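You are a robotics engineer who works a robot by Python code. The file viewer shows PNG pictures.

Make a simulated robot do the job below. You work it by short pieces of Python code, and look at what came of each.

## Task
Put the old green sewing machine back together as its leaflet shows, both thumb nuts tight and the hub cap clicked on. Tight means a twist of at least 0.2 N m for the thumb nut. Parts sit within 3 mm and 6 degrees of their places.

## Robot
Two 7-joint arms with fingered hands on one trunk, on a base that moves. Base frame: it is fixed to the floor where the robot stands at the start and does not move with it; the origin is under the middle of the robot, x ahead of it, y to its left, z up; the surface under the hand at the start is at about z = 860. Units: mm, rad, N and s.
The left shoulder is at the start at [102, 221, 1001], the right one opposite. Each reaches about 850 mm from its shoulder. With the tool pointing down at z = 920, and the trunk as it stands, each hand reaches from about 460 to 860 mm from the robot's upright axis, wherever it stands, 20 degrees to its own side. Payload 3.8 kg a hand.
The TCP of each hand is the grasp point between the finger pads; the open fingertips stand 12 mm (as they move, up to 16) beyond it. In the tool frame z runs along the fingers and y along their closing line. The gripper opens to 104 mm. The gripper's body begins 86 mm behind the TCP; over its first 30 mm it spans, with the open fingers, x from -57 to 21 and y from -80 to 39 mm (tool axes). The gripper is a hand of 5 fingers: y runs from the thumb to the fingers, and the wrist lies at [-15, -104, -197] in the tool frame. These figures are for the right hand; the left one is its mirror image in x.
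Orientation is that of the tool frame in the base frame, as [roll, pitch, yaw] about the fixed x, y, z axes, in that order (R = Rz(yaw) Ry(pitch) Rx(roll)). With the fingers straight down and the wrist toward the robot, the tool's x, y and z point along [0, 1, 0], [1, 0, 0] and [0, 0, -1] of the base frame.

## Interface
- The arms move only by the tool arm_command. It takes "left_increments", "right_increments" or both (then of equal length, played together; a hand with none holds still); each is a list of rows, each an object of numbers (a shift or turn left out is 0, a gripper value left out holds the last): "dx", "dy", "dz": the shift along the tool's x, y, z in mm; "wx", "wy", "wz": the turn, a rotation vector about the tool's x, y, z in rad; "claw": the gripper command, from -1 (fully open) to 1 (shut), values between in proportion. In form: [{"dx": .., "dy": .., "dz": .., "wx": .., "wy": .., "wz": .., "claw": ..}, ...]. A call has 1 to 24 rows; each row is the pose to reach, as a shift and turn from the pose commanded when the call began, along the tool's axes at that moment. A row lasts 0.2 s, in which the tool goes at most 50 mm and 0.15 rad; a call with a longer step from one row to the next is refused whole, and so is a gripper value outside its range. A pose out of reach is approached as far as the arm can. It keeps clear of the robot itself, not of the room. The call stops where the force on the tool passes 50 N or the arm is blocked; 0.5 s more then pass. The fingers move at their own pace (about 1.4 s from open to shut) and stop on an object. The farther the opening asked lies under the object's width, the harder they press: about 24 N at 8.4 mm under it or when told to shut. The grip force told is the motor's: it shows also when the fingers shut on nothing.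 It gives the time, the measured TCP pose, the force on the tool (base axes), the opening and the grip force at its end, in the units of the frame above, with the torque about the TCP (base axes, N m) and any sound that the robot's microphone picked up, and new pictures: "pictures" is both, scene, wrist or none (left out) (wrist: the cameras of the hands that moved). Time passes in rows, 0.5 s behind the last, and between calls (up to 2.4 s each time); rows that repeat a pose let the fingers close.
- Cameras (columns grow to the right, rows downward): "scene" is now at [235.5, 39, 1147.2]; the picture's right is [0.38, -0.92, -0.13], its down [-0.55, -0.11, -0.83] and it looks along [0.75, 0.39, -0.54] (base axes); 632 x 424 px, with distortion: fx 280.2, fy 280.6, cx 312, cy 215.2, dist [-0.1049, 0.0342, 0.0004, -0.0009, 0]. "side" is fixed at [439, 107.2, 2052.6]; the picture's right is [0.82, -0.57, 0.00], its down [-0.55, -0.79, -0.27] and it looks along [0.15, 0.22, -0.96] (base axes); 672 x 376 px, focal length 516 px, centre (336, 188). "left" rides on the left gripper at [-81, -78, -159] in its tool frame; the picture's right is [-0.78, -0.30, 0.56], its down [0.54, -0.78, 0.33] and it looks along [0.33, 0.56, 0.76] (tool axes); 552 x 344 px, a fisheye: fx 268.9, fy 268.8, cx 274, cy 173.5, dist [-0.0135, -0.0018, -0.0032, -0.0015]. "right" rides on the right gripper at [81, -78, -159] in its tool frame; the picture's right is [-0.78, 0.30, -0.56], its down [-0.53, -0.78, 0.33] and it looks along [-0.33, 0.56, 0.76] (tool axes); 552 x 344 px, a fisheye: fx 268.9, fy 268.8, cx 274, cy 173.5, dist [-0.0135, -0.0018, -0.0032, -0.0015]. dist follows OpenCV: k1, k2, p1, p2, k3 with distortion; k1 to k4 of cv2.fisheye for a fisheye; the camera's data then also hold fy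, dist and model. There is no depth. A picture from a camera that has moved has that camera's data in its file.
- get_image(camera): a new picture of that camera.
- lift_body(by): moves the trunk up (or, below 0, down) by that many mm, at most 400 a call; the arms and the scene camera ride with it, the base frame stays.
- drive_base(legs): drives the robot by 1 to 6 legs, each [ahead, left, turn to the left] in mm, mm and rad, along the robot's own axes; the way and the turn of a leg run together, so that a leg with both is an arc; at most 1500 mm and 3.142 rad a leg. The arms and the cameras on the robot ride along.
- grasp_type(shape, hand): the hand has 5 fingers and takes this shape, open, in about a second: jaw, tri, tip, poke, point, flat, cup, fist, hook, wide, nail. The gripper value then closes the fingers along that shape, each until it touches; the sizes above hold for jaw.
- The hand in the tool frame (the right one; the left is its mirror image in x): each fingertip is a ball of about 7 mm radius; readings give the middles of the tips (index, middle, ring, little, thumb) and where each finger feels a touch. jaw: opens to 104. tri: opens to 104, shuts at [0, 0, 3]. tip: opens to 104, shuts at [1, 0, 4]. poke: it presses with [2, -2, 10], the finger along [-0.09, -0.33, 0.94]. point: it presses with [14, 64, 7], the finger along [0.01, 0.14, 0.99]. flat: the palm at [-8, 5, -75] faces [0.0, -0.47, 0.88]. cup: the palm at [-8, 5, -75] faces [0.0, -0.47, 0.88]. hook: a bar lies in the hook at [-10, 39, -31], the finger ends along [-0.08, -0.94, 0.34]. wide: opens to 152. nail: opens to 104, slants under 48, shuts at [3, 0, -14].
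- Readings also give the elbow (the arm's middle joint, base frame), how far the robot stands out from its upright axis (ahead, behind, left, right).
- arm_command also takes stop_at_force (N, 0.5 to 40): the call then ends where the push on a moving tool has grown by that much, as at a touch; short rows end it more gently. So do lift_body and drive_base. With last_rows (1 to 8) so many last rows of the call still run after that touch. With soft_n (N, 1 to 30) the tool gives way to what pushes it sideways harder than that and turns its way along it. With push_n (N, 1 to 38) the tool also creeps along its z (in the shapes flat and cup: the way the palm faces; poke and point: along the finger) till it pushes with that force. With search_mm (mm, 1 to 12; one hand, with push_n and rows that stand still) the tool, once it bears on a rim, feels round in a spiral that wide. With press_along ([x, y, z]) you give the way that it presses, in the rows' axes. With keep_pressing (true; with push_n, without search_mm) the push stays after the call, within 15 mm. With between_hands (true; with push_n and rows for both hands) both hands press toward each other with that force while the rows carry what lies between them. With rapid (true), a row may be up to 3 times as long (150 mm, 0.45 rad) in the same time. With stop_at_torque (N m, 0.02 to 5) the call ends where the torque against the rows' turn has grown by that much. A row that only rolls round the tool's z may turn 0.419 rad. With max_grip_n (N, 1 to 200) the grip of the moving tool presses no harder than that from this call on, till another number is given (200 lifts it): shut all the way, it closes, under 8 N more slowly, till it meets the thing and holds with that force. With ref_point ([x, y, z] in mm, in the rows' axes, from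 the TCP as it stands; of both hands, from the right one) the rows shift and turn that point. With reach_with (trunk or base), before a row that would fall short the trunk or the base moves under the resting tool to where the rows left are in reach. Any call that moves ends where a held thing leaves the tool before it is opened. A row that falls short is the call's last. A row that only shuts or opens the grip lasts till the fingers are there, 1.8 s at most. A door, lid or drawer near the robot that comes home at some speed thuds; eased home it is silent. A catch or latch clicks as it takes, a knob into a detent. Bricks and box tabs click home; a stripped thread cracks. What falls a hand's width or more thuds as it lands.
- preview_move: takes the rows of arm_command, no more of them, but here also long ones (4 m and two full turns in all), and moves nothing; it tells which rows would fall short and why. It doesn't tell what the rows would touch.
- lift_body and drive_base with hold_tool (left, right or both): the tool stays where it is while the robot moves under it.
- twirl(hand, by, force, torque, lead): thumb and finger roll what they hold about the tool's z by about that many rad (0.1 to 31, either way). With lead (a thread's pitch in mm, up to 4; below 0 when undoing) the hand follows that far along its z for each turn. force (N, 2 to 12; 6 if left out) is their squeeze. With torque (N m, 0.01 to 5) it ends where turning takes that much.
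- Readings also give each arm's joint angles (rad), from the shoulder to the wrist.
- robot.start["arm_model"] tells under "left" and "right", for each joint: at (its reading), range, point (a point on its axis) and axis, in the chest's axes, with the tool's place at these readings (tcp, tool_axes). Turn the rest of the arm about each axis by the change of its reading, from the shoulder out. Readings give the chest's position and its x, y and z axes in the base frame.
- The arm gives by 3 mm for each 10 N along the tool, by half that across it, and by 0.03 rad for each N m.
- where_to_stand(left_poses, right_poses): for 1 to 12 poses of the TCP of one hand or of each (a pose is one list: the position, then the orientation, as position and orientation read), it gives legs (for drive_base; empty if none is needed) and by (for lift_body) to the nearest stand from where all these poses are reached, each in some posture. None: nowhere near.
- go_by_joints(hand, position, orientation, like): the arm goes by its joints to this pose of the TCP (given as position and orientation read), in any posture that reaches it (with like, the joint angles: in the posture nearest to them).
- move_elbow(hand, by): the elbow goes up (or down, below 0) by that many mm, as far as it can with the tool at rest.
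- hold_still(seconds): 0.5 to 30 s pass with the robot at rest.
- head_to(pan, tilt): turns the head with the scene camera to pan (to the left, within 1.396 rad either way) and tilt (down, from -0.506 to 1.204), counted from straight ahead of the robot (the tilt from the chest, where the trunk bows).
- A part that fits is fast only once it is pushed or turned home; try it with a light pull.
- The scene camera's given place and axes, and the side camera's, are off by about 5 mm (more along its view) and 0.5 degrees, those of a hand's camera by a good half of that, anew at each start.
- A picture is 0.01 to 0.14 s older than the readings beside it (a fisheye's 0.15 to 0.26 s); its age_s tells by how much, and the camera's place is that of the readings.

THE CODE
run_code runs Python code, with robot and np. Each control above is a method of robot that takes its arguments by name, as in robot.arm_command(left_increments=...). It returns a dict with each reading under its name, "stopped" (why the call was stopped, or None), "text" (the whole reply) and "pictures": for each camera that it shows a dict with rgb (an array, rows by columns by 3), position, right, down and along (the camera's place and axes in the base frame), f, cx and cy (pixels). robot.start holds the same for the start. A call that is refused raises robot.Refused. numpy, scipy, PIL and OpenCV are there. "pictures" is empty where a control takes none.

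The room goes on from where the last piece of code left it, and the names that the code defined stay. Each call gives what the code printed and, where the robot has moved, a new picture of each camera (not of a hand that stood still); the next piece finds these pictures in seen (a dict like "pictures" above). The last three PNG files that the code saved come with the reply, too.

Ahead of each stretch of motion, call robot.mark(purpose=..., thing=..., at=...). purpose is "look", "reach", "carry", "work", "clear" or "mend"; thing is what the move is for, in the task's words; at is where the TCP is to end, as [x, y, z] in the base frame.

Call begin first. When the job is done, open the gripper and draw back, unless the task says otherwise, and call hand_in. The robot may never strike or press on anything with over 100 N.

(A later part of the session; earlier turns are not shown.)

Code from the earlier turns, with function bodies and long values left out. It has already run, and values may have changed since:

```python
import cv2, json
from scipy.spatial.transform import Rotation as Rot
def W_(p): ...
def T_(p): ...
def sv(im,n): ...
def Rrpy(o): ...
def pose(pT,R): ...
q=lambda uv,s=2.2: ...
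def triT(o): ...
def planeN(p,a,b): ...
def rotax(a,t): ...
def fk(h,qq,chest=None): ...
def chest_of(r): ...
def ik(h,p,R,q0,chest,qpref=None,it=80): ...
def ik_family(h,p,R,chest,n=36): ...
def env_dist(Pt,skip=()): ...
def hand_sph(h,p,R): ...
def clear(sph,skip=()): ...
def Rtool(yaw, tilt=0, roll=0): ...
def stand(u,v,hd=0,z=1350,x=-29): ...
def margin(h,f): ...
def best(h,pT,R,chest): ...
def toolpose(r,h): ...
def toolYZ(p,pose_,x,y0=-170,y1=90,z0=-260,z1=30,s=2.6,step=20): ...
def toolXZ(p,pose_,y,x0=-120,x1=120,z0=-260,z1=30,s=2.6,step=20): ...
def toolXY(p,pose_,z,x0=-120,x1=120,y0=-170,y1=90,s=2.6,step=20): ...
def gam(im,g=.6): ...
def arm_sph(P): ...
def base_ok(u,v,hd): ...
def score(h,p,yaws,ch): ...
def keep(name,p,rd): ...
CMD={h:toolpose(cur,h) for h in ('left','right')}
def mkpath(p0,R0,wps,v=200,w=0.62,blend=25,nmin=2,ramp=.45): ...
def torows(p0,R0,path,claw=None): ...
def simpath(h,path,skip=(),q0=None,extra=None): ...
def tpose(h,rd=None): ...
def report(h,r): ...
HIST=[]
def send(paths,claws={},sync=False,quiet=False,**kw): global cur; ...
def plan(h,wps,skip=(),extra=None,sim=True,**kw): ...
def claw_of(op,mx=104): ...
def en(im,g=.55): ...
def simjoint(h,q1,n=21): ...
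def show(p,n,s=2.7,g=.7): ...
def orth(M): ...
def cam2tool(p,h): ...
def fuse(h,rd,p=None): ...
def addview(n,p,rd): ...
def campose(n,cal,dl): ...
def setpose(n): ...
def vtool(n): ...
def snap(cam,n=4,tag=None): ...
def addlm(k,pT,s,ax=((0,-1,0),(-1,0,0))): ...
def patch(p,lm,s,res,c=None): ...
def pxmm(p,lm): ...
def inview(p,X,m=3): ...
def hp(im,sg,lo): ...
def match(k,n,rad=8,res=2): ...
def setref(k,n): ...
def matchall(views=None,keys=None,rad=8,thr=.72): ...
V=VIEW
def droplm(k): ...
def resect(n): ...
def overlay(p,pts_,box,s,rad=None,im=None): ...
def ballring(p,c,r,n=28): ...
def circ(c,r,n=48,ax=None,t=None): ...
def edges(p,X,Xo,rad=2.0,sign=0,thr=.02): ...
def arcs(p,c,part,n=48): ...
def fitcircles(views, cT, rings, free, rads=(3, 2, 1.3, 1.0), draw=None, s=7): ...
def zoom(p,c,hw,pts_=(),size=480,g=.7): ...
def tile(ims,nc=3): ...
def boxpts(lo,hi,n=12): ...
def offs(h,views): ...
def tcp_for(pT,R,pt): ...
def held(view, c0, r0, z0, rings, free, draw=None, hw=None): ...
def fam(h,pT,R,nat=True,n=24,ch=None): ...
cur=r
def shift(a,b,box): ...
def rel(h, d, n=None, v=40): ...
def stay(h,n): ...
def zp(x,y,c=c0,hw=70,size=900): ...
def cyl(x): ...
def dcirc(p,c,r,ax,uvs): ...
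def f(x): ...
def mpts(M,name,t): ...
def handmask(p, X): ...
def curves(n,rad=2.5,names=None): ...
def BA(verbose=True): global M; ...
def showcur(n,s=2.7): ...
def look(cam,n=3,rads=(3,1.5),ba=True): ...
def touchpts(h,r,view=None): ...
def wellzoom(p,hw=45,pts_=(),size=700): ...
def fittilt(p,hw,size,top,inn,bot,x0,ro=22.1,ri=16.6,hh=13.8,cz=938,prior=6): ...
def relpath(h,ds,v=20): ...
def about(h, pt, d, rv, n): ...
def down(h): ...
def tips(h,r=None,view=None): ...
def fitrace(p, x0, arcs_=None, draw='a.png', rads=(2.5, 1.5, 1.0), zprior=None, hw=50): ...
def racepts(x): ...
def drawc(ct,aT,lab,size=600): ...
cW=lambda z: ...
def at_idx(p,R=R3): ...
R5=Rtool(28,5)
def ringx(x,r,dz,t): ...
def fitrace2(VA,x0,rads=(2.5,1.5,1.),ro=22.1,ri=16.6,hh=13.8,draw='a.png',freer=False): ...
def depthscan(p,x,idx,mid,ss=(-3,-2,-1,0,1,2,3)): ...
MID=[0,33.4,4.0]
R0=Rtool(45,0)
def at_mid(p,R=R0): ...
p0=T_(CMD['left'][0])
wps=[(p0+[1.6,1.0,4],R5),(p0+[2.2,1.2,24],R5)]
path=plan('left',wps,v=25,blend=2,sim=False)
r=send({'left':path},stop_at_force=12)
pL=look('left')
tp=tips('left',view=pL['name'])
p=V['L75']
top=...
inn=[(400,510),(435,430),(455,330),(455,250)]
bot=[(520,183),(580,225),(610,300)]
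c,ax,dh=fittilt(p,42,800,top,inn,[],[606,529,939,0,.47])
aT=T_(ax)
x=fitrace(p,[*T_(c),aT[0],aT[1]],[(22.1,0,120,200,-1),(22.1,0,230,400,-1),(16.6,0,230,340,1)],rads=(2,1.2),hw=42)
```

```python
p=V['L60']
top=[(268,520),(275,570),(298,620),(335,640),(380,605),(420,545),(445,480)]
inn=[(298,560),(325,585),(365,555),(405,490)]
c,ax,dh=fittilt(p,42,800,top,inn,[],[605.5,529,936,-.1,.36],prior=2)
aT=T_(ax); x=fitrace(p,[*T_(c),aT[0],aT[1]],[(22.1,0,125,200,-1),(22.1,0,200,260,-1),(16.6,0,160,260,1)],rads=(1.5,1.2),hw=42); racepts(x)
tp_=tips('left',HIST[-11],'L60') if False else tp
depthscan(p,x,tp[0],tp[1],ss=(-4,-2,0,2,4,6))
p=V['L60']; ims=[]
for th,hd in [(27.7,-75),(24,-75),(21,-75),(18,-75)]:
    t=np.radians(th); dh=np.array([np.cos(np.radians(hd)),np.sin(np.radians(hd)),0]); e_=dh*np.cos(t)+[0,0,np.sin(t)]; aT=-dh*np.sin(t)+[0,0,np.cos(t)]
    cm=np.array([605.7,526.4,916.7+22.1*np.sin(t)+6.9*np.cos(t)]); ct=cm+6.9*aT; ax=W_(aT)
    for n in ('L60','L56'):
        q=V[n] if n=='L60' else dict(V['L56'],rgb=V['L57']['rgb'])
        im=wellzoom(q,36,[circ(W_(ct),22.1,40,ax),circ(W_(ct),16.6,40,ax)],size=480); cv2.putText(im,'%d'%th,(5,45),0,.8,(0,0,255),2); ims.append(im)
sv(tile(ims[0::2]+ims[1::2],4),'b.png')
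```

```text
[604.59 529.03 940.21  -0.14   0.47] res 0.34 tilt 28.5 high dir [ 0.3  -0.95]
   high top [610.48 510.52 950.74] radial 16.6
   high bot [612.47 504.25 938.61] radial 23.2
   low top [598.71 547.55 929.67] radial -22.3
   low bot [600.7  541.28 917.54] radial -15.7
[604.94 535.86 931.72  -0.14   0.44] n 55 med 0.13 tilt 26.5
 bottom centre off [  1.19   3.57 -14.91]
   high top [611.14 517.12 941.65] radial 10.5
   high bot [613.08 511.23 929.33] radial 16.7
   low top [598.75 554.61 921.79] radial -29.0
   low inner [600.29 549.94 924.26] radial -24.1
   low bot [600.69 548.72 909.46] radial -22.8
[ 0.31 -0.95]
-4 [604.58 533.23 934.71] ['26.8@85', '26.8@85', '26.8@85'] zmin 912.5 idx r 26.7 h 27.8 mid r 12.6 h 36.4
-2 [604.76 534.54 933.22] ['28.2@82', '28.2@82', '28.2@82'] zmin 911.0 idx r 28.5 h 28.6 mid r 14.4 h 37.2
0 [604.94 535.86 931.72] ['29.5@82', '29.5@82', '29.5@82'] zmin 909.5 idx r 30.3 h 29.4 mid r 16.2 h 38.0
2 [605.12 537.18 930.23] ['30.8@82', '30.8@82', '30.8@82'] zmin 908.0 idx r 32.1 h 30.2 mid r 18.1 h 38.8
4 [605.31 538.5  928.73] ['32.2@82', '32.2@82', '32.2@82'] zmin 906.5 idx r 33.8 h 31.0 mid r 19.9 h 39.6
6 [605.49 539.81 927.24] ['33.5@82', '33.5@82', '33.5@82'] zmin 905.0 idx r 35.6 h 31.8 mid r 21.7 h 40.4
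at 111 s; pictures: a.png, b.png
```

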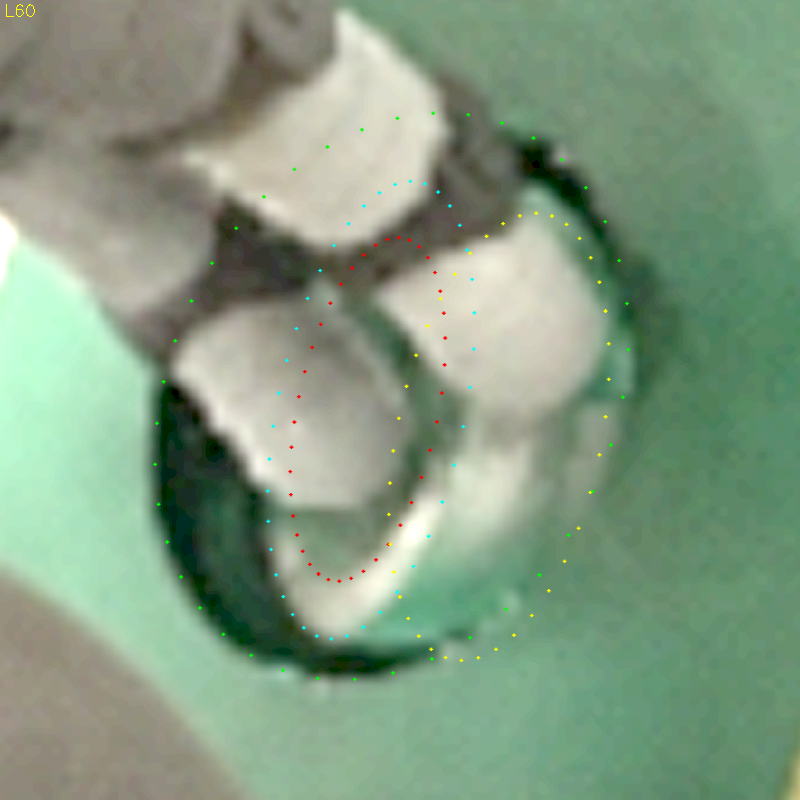

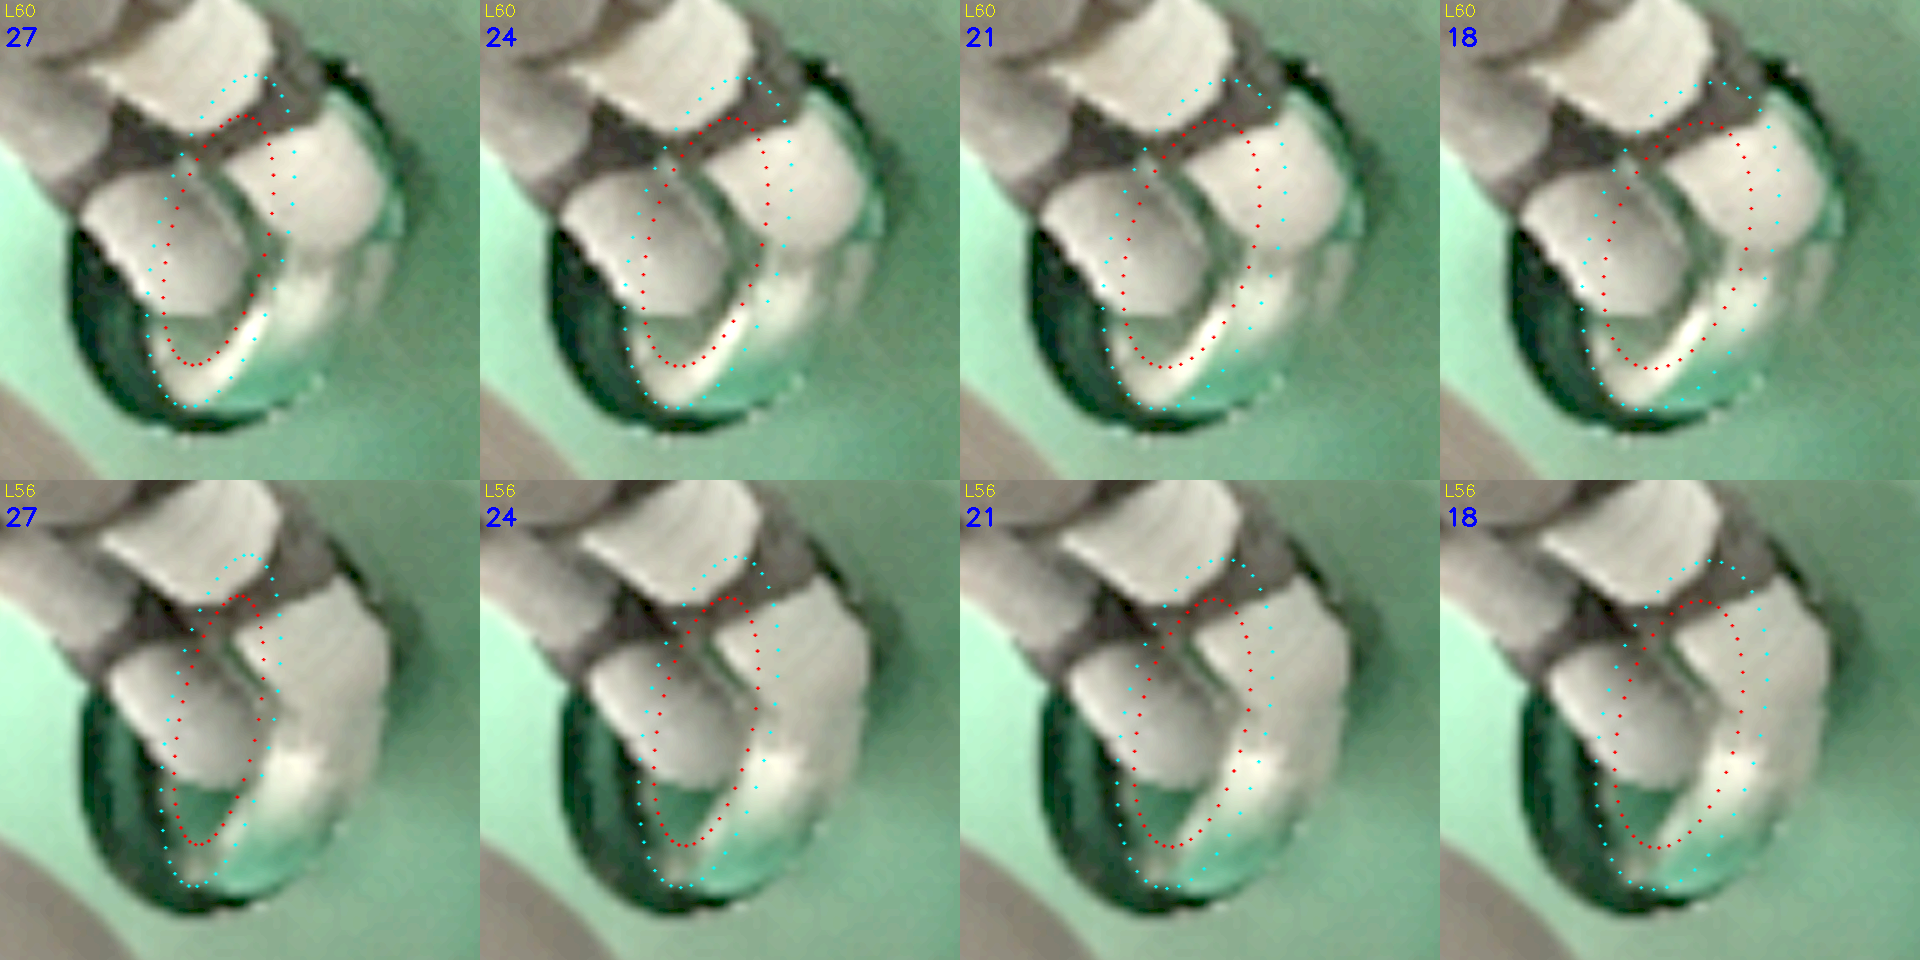

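```python
R10=Rtool(28,10)
dh=np.array([-.23,-.97,0]); C0=np.array([605.7,526.4,0])
IDX=[-8.5,33.4,4.0]
print(cur['left_fingertips'])
tgt=C0+dh*14.9+[0,0,960.5]; print(tgt)
wps=[at_idx(tgt+[0,0,2],R10),at_idx(tgt,R10)]
path=plan('left',wps,v=30,blend=1,sim=False); path+=[path[-1]]*2; print(len(path))
r=send({'left':path})
pL=look('left'); tp=tips('left',view=pL['name']); print(tp[[0,1,4]]); print(touchpts('left',r,pL['name']))
t_,R_=vtool(pL['name']); 
sv(wellzoom(pL,42,[ballring(pL,t_+R_@np.array(IDX),7),circ(cyl(x)[0],22.1,40,cyl(x)[1])],size=800),'a.png')
```

```text
[[-9.5, 32.8, 3.4], [7.9, 32.9, 4.0], [24.5, -6.3, -55.5], [36.0, -7.4, -62.1], [-0.3, -34.0, 3.5]]
[602.27 511.95 960.5 ]
7
left t=112.7 T [571.63 501.78 966.3 ] yaw 28.0 z [-0.09  0.15 -0.98] F [-0.89  0.61  0.7 ] Tq [ 0.   -0.03 -0.01] open 52.1 grip 0.2 stop: None | cmd-meas [-2.46  1.26 -0.38] 0.22
    {'left_mean force': [-0.16, -0.2, -0.12], 'right_mean force': [0.06, 0.3, -0.14], "left joints allow a turn about the tool's z of": [4.538, -0.524]}
view L76
 tcp [570.67 502.3  966.64] cmd-act [-1.49  0.75 -0.72] tilt [-85.64 153.23] pts 3 crv 121
[[603.72 509.97 961.5 ]
 [595.72 525.24 963.96]
 [540.5  486.59 963.26]]
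[]
at 113 s; pictures: scene, left, side, a.png
```

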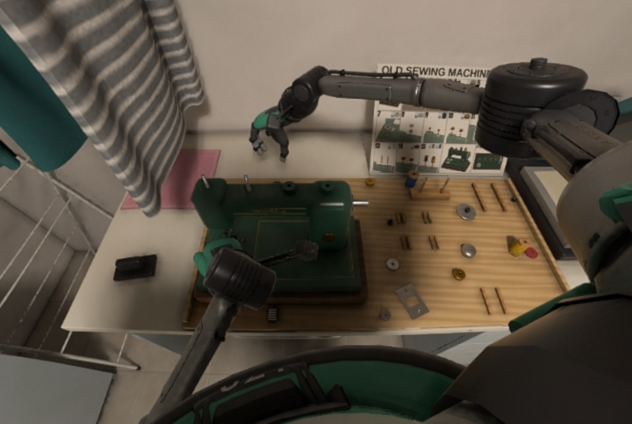

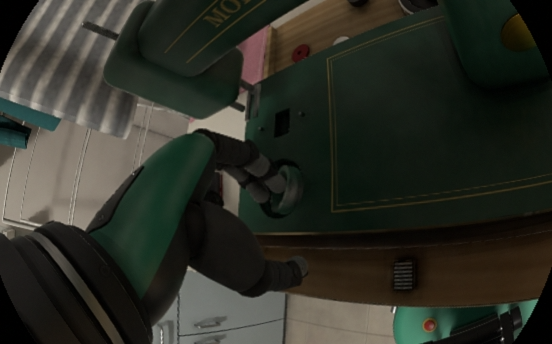

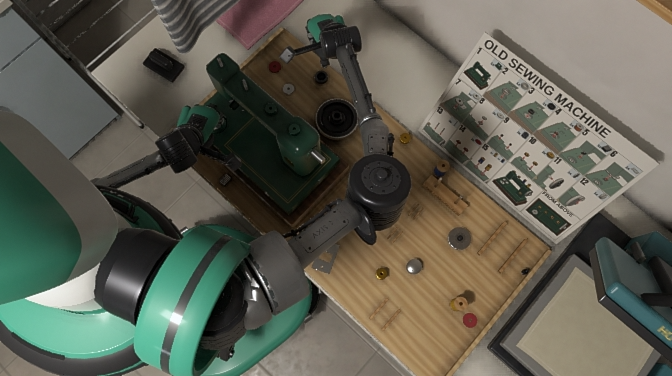

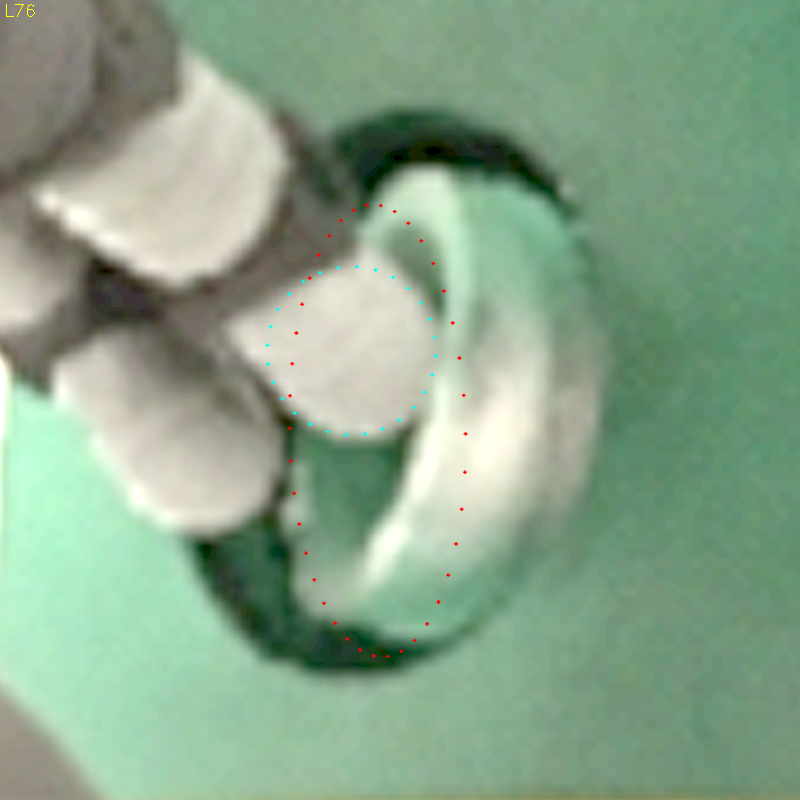

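```python
xr=np.array([606.46,529.29,939.26,.11,.47])
path=relpath('left',[[-1.0,1.0,-2],[-1.0,1.0,-6]],v=6); print(len(path))
r=send({'left':path},stop_at_force=2)
pL=look('left'); tp=tips('left',view=pL['name']); print(tp[[0,1,4]]); print(touchpts('left',r,pL['name']))
x=fitrace(pL,xr,[(22.1,0,120,200,-1),(22.1,0,300,400,-1),(16.6,0,200,240,1),(16.6,0,310,350,1)],rads=(2,1.2),hw=42); racepts(x)
```

```text
7
left t=114.6 T [569.3  503.24 961.8 ] yaw 28.0 z [-0.08  0.15 -0.98] F [0.6  0.38 0.7 ] Tq [ 0.06 -0.06 -0.01] open 52.1 grip 0.0 stop: stopped in row 7 (left hand): the force on the tool changed by as much as was asked; the commanded pose now lies on the row's line, as far along as the tool got | cmd-meas [-1.12  0.81 -1.88] 0.1
    {'left_touch': [[-11.8, 35.1, 11.8], None, None, None, None], "left joints allow a turn about the tool's z of": [4.538, -0.524], 'stopped in row 7 (left hand)': "the force on the tool changed by as much as was asked; the commanded pose now lies on the row's line, as far along as the tool got"}
view L77
 tcp [568.95 503.05 962.06] cmd-act [ 0.35  0.18 -0.26] tilt [-83.28 153.06] pts 4 crv 120
[[601.93 511.52 956.22]
 [594.01 525.99 959.44]
 [538.78 487.36 958.62]]
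[array([604.41, 511.09, 948.33]), None, None, None, None]
[606.16 527.81 940.38   0.11   0.48] n 59 med 0.15 tilt 28.2
 bottom centre off [-0.99 -4.97 -6.07]
   high top [601.85 508.84 950.86] radial 18.0
   high bot [600.4  502.46 938.71] radial 24.5
   low top [610.47 546.78 929.89] radial -20.9
   low inner [609.4  542.06 932.5 ] radial -16.1
   low bot [609.02 540.4  917.75] radial -14.4
[-0.22 -0.98]
at 115 s; pictures: scene, left, side, a.png
```

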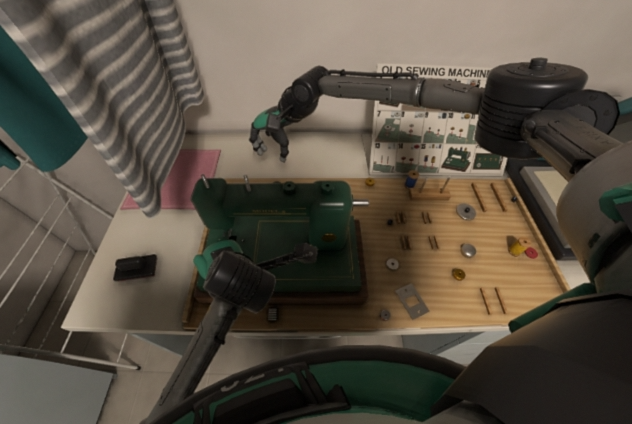

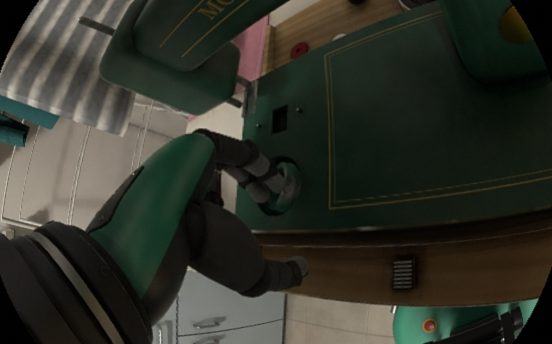

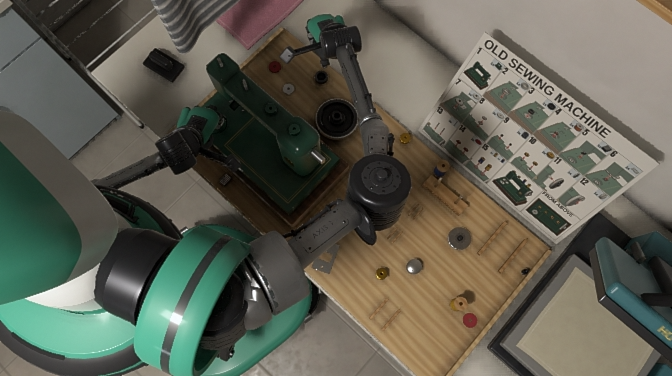

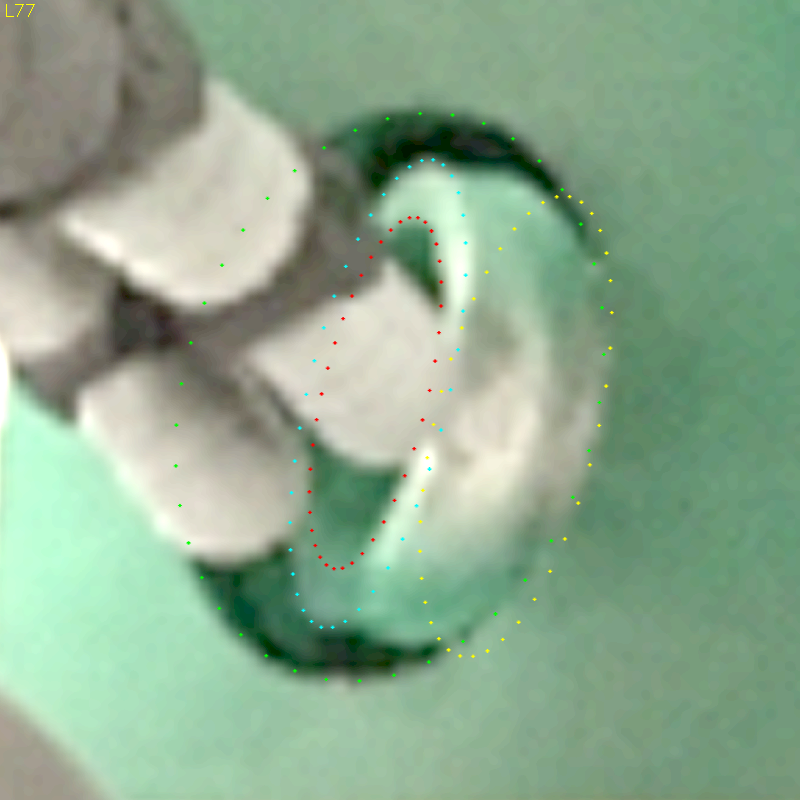

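```python
CMD['left']=(np.r_[path[-1][0][:2],961.7],R10)
path=relpath('left',[dh*1+[0,0,-.7],dh*4.5+[0,0,-.2]],v=5); path+=[path[-1]]; print(len(path))
r=send({'left':path},stop_at_force=8)
pL=look('left'); tp=tips('left',view=pL['name']); print(tp[[0,1,4]]); print(touchpts('left',r,pL['name']))
sv(wellzoom(pL,42,[circ(cyl(xr)[0],22.1,40,cyl(xr)[1])],size=800),'a.png')
```

```text
7
left t=116.2 T [568.75 500.38 961.9 ] yaw 28.0 z [-0.08  0.15 -0.98] F [ 0.32 -0.38  0.1 ] Tq [-0.01  0.   -0.04] open 51.9 grip 0.0 stop: None | cmd-meas [-1.61 -0.71 -0.4 ] 0.21
    {"left joints allow a turn about the tool's z of": [4.712, -0.524]}
view L78
 tcp [568.11 499.83 961.8 ] cmd-act [-0.97 -0.15 -0.3 ] tilt [-84.18 152.46] pts 4 crv 118
[[601.08 508.33 955.93]
 [593.15 522.79 959.15]
 [537.96 484.11 958.39]]
[]
at 116 s; pictures: scene, left, side, a.png
```

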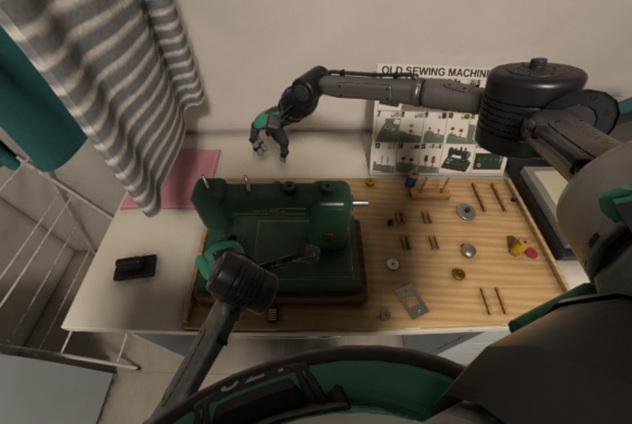

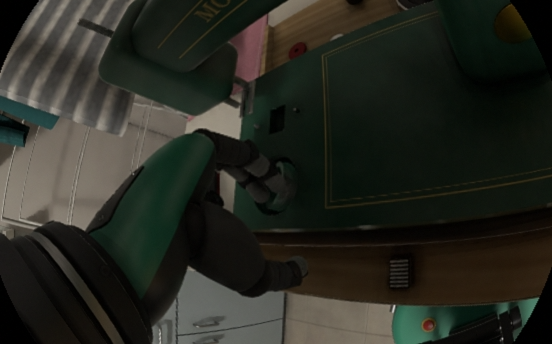

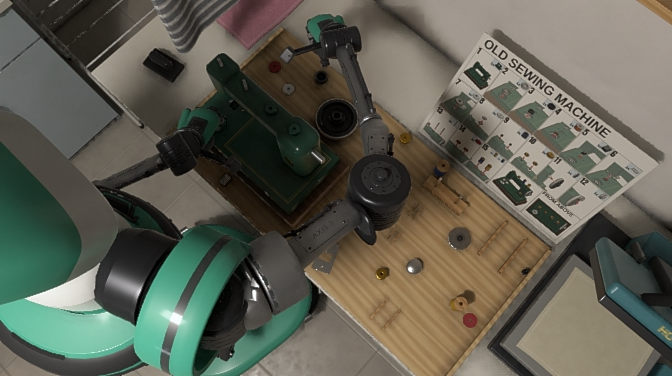

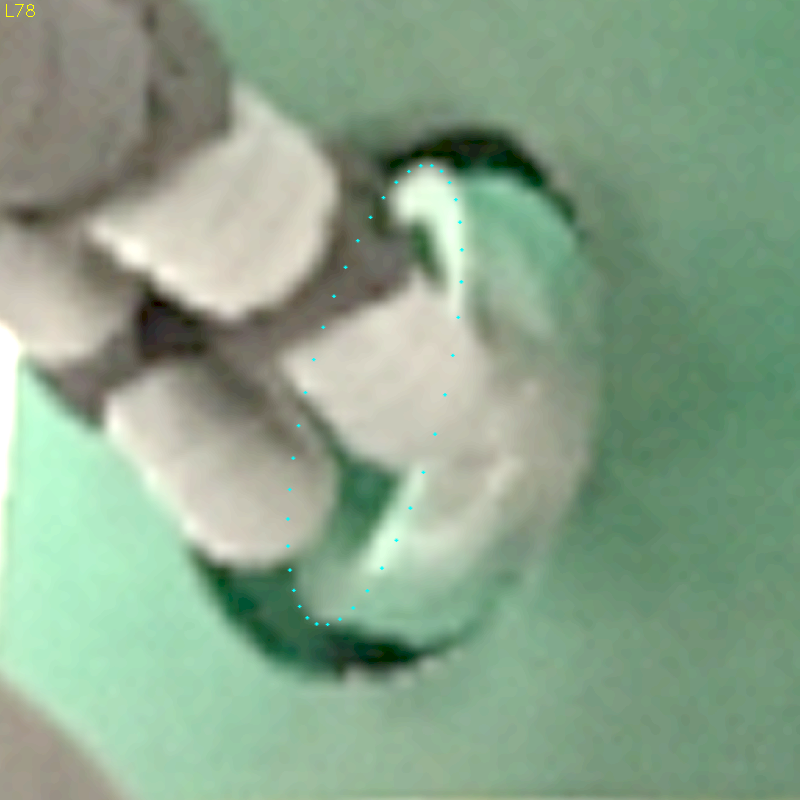

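```python
path=relpath('left',[-dh*2+[0,0,1.8],-dh*5.2+[0,0,1.0]],v=10); path+=[path[-1]]; print(len(path))
r=send({'left':path},quiet=True)
path=stay('left',3)+rel('left',dh*4.0,6); path+=[path[-1]]
r=send({'left':path},push_n=3.2,keep_pressing=True,press_along=down('left'))
pL=look('left'); tp=tips('left',view=pL['name']); print(tp[[0,1,4]]); print(touchpts('left',r,pL['name']))
sv(wellzoom(pL,42,[circ(cyl(xr)[0],22.1,40,cyl(xr)[1])],size=800),'a.png')
```

```text
5
left t=120.1 T [568.27 500.5  960.4 ] yaw 27.9 z [-0.08  0.16 -0.98] F [-0.04 -0.2   1.5 ] Tq [ 0.06 -0.04  0.02] open 51.0 grip 0.1 stop: None | cmd-meas [-0.85  0.35  2.1 ] 0.35
    {'left_still pressing with': 3.2, 'left_touch': [[-6.3, 33.1, 12.5], None, None, None, None], "left joints allow a turn about the tool's z of": [4.712, -0.349]}
view L79
 tcp [568.54 502.88 961.83] cmd-act [-1.12 -2.04  0.67] tilt [-80.94 159.39] pts 1 crv 119
[[600.03 509.37 955.82]
 [593.54 525.9  959.43]
 [538.42 487.13 958.2 ]]
[array([599.63, 515.04, 948.53]), None, None, None, None]
at 120 s; pictures: scene, side, a.png
```

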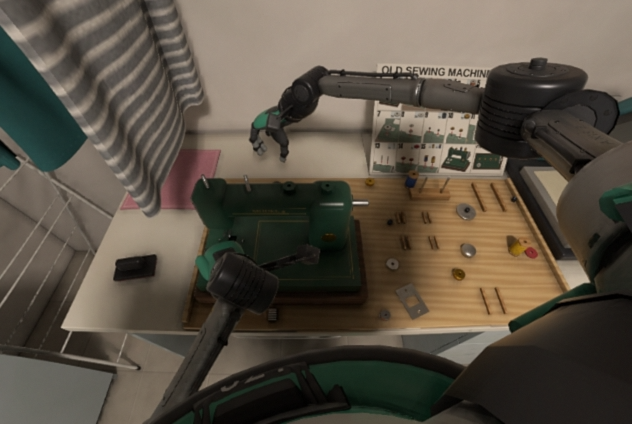

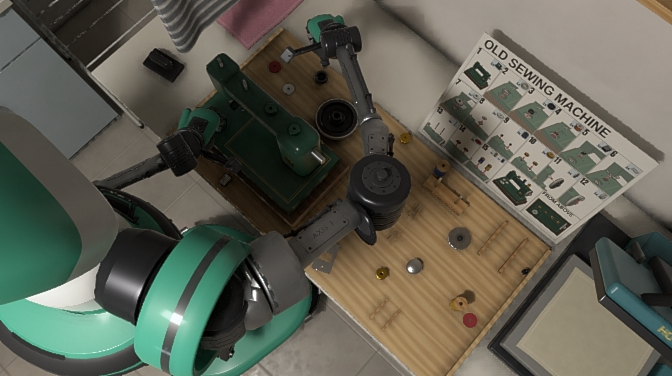

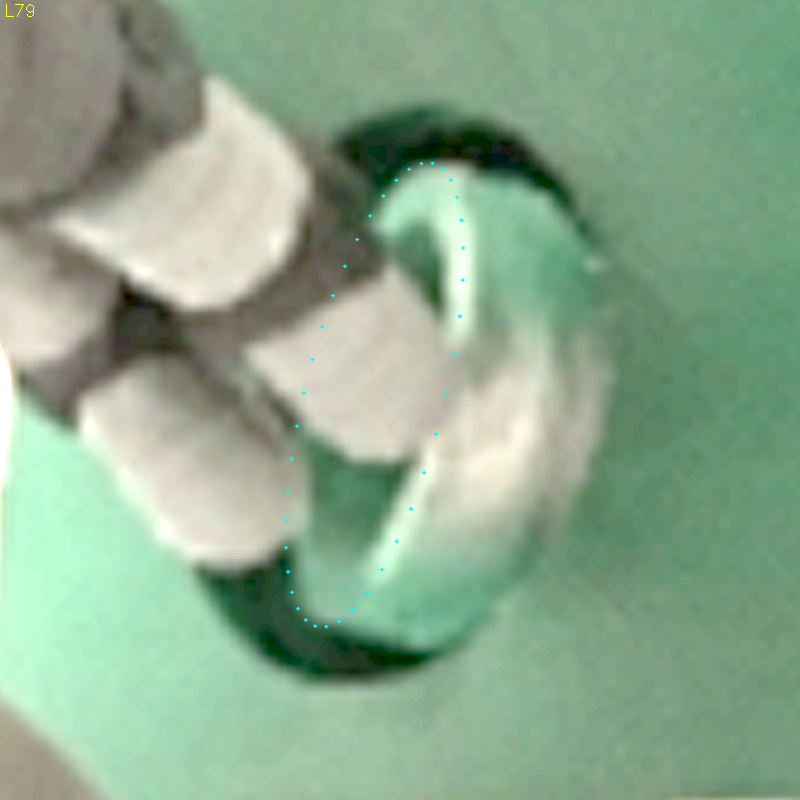

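```python
CMD['left']=(np.r_[path[-1][0][:2],959.8],R10)
IDX=[-9,24.7,4.0]
Ra=Rtool(30,5,11)
p0=T_(CMD['left'][0])
wps=[(p0+[0,0,7],R10),at_idx([607.5,522.8,960],Ra),at_idx([607.5,522.8,953],Ra)]
robot.mark(purpose='mend',thing='hook race',at=W_(at_idx([607.5,522.6,941.8],Ra)[0]).tolist())
path=plan('left',wps,v=45,blend=3); path+=[path[-1]]*2; print(len(path))
simpath('left',[ (W_(at_idx([607.5,522.6,941.8],Ra)[0]),Ra)],())
cl=[claw_of(52)]*2+[claw_of(34)]
r=send({'left':path},{'left':cl},max_grip_n=10)
print(r['left_fingertips'])
pL=look('left'); tp=tips('left',view=pL['name']); print(tp[[0,1,4]]); print(touchpts('left',r,pL['name']))
sv(wellzoom(pL,48,[circ(cyl(xr)[0],22.1,40,cyl(xr)[1])],size=800),'a.png')
```

```text
sim left rows 7 ik True hand (10.7, 'head', 10, 5) arm (125.9, 'head', 11, 6) jmargin 0.22 elbow [ 239.  586. 1059.] q [ 0.03  0.1  -0.66  2.07 -0.3  -1.77  0.72]
 preview: every row is in reach
9
 sim left rows 1 ik True hand (10.7, 'head', 10, 0) arm (122.9, 'head', 11, 0) jmargin 0.27 elbow [ 236.  588. 1059.] q [ 0.02  0.11 -0.66  2.05 -0.3  -1.74  0.74]
left t=122.0 T [582.44 518.19 961.  ] yaw 31.0 z [-0.21 -0.02 -0.98] F [ 0.49 -0.11 -0.3 ] Tq [ 0.02 -0.03  0.  ] open 34.0 grip 0.0 stop: None | cmd-meas [ 0.62 -0.02  1.39] 0.29
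    {'left_mean force': [0.02, -0.21, -0.45], 'right_mean force': [-0.15, 0.04, -0.17], "left joints allow a turn about the tool's z of": [4.363, -0.524]}
[[-8.7, 24.1, 3.7], [9.7, 23.4, 3.6], [24.5, -6.3, -55.5], [36.1, -7.8, -60.7], [0.5, -25.1, 3.7]]
view L80
 tcp [583.54 518.4  961.49] cmd-act [-0.49 -0.23  0.9 ] tilt [-207.39  -17.17] pts 3 crv 127
[[607.4  523.05 952.57]
 [597.65 538.56 954.47]
 [561.4  506.05 962.62]]
[]
at 122 s; pictures: scene, left, side, a.png
```

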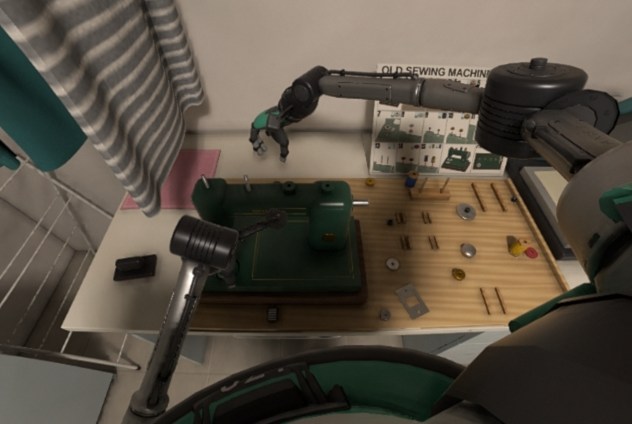

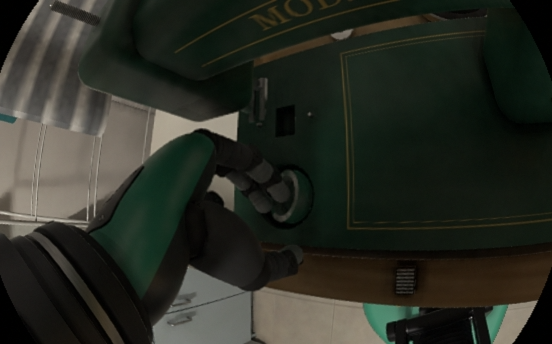

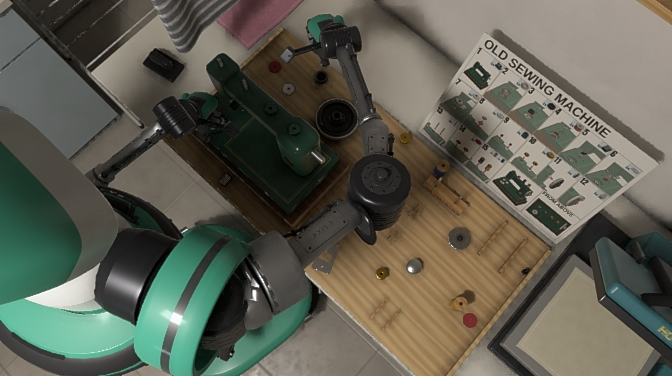

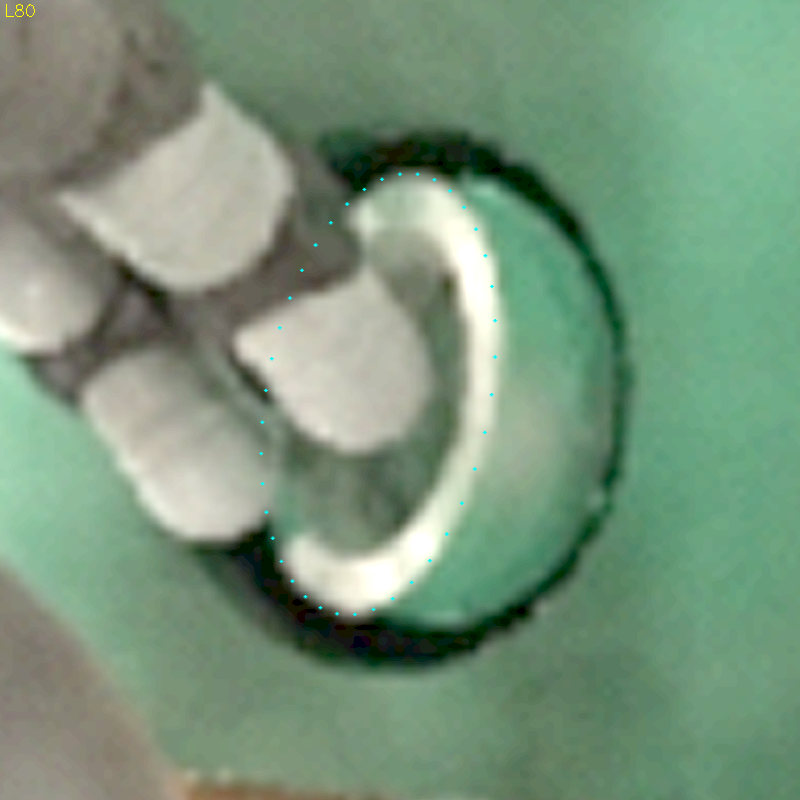

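```python
Rb=Rtool(30,3,8)
path=plan('left',[at_idx([607.5,522.6,942.2],Ra)],v=22,sim=False)
r=send({'left':path},stop_at_force=4)
if not r['stopped']:
    path=plan('left',[at_idx([606.7,520,942.2],Ra),at_idx([605.2,514.3,946.8],Rb),at_idx([603.8,514.0,947.4],Rb)],v=12,blend=1.5,sim=False); path+=[path[-1]]; print(len(path))
    r=send({'left':path},stop_at_force=10)
print(r['left_fingertips'])
pL=look('left'); tp=tips('left',view=pL['name']); print(tp[[0,1,4]]); print(touchpts('left',r,pL['name']))
sv(wellzoom(pL,48,[circ(W_([605.7,526.4,949]),22.1,36)],size=800),'a.png')
```

```text
left t=123.5 T [583.61 517.01 952.6 ] yaw 31.0 z [-0.21 -0.02 -0.98] F [ 0.69  0.77 -0.6 ] Tq [ 0.01  0.04 -0.03] open 34.0 grip 0.1 stop: None | cmd-meas [-0.55  0.96 -1.01] 0.29
    {"left joints allow a turn about the tool's z of": [4.363, -0.524]}
8
left t=125.5 T [578.63 509.11 955.7 ] yaw 30.5 z [-0.14 -0.02 -0.99] F [ 0.67  2.51 -0.5 ] Tq [0.01 0.04 0.03] open 33.5 grip 0.1 stop: None | cmd-meas [ 0.17  0.38 -0.44] 0.16
    {'left_touch': [[-13.7, 21.2, 3.0], None, None, None, None], "left joints allow a turn about the tool's z of": [4.363, -0.698]}
[[-8.7, 24.1, 3.7], [9.7, 23.4, 3.6], [24.5, -6.3, -55.5], [36.1, -7.8, -60.7], [0.5, -25.1, 3.7]]
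view L81
 tcp [579.98 509.65 955.2 ] cmd-act [-1.19 -0.15  0.06] tilt [-147.03  -21.98] pts 5 crv 117
[[604.36 514.15 947.74]
 [594.58 529.71 948.94]
 [557.77 497.39 955.04]]
[array([604.49, 508.39, 948.55]), None, None, None, None]
at 126 s; pictures: scene, left, side, a.png
```

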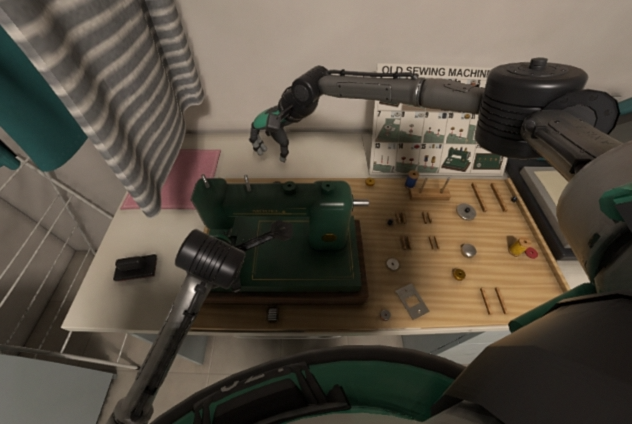

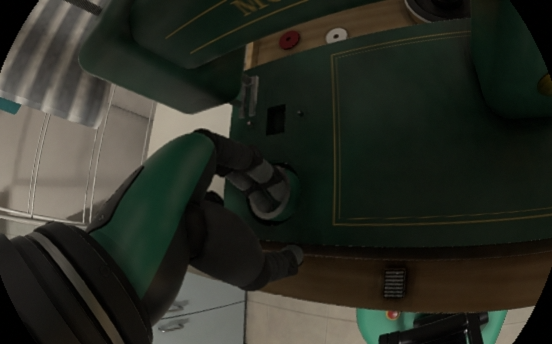

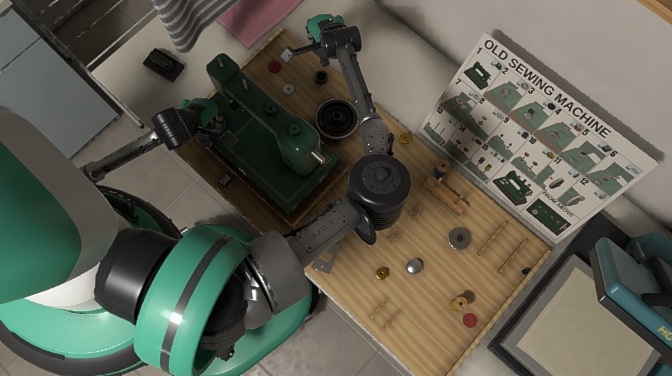

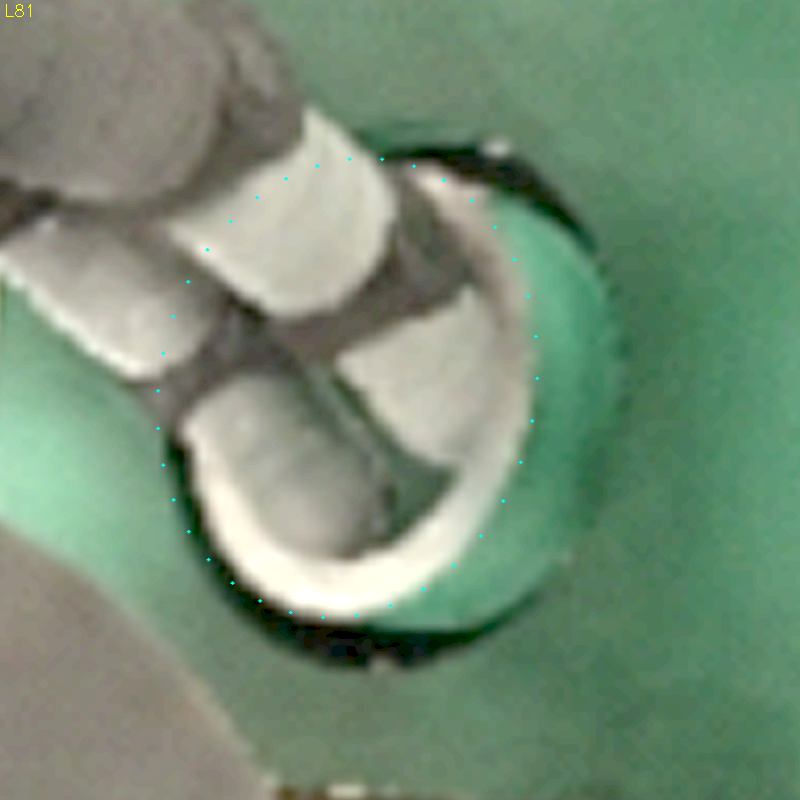

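```python
p=V['L81']
x=fitrace(p,[605,524.5,949,.08,.1],[(22.1,0,120,380,-1),(16.6,0,190,250,1),(16.6,0,320,380,1)],rads=(3,2,1.2),hw=48); racepts(x)
depthscan(p,x,tp[0],tp[1],ss=(-2,-1,0,1,2,3,4))
```

```text
[605.42 524.2  949.32   0.07   0.15] n 77 med 0.16 tilt 9.6
 bottom centre off [-1.26 -4.28  1.41]
   high top [596.17 504.47 953.  ] radial 23.9
   high bot [595.2  502.39 939.39] radial 26.2
   low top [614.66 543.94 945.64] radial -19.7
   low inner [612.36 539.03 946.55] radial -14.3
   low bot [613.69 541.86 932.03] radial -17.4
[-0.42 -0.91]
-2 [605.17 523.06 950.94] ['27.4@-105', '22.5@-26', '18.1@20'] zmin 933.7 idx r 8.3 h 6.4 mid r 12.5 h 9.3
-1 [605.29 523.63 950.13] ['26.8@-105', '23.4@-36', '19.9@1'] zmin 932.8 idx r 9.0 h 7.1 mid r 12.3 h 10.0
0 [605.42 524.2  949.32] ['26.3@-105', '24.0@-46', '21.3@-12'] zmin 932.0 idx r 9.7 h 7.8 mid r 12.2 h 10.7
1 [605.54 524.78 948.51] ['25.7@-105', '24.4@-58', '22.3@-25'] zmin 931.2 idx r 10.4 h 8.6 mid r 12.0 h 11.4
2 [605.67 525.35 947.7 ] ['25.1@-105', '24.5@-71', '22.9@-35'] zmin 930.4 idx r 11.1 h 9.3 mid r 11.9 h 12.1
3 [605.8  525.92 946.89] ['24.5@-108', '24.4@-89', '23.2@-45'] zmin 929.6 idx r 11.8 h 10.0 mid r 11.9 h 12.8
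4 [605.92 526.5  946.08] ['23.9@-108', '23.9@-108', '23.3@-58'] zmin 928.8 idx r 12.5 h 10.7 mid r 11.9 h 13.5
at 126 s; pictures: a.png
```

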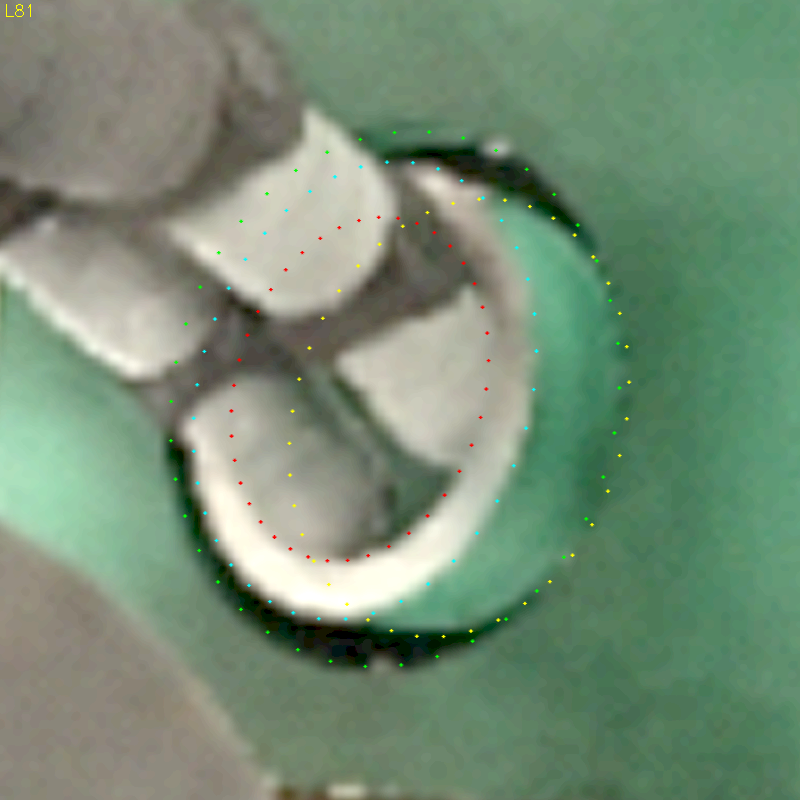

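```python
Rc=Rtool(30,-5,7)
def mid_of(op): return np.array([0.3,op/2+7.0,3.8])
t_,R_=CMD['left']; m0=T_(t_+R_@mid_of(33.5)); print('mid cmd',m0)
m1=m0+[0.2,0.2,-0.9]
ops=[29.5,25.5,21.5]
from scipy.spatial.transform import Slerp
sl=Slerp([0,1],Rot.from_matrix([R_,Rc]))
path=[]; cl=[]
for i,op in enumerate(ops):
    s=(i+1)/len(ops); R=sl(s).as_matrix(); path.append((W_(tcp_for(m0+(m1-m0)*s,R,mid_of(op))),R)); cl.append(claw_of(op))
path+=[path[-1]]*2; cl=[claw_of(33.5)]+cl
simpath('left',[(W_(tcp_for(m1,Rc,mid_of(7))),Rc)],())
r=send({'left':path},{'left':cl})
print(r['left_fingertips'])
pL=look('left'); tp=tips('left',view=pL['name']); print(tp[[0,1,4]]); print(touchpts('left',r,pL['name']))
x=fitrace(pL,x,[(22.1,0,120,380,-1),(16.6,0,190,250,1),(16.6,0,320,380,1)],rads=(3,2,1.2),hw=48); racepts(x)
```

```text
mid cmd [598.37 521.57 948.22]
 sim left rows 1 ik True hand (14.9, 'head', 10, 0) arm (144.3, 'head', 11, 0) jmargin 0.38 elbow [ 214.  628. 1062.] q [ 0.    0.26 -0.67  2.13 -0.15 -1.57  0.89]
left t=127.3 T [583.43 512.64 954.2 ] yaw 29.4 z [-0.07 -0.13 -0.99] F [1.01 0.39 0.1 ] Tq [-0.01  0.    0.04] open 21.7 grip 0.1 stop: None | cmd-meas [ 0.17  0.75 -0.95] 0.61
    {'left_mean force': [0.33, 0.88, 0.13], 'left_touch': [[-14.7, 19.1, 1.9], [13.9, 15.7, 6.7], None, None, None], 'right_mean force': [-0.04, 0.18, 0.11], "left joints allow a turn about the tool's z of": [4.363, -0.873]}
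[[-9.0, 20.0, 4.6], [8.6, 18.9, 4.9], [24.0, -6.2, -55.5], [36.2, -7.4, -62.7], [-0.1, -17.8, 3.3]]
view L82
 tcp [583.56 513.58 953.67] cmd-act [ 0.05 -0.2  -0.41] tilt [ -68.9 -127.6] pts 4 crv 121
[[605.02 514.99 947.34]
 [595.26 529.61 945.83]
 [568.01 504.38 952.6 ]]
[array([607.27, 509.97, 950.56]), array([589.73, 532.39, 944.04]), None, None, None]
[604.76 523.63 949.77   0.06   0.28] n 77 med 0.19 tilt 16.6
 bottom centre off [-1.71 -6.63  2.24]
   high top [600.63 502.86 956.08] radial 24.1
   high bot [599.86 498.99 942.85] radial 28.0
   low top [608.89 544.4  943.45] radial -18.3
   low inner [607.86 539.23 945.02] radial -13.0
   low bot [608.12 540.54 930.23] radial -14.3
[-0.2  -0.98]
at 127 s; pictures: scene, left, side, a.png
```

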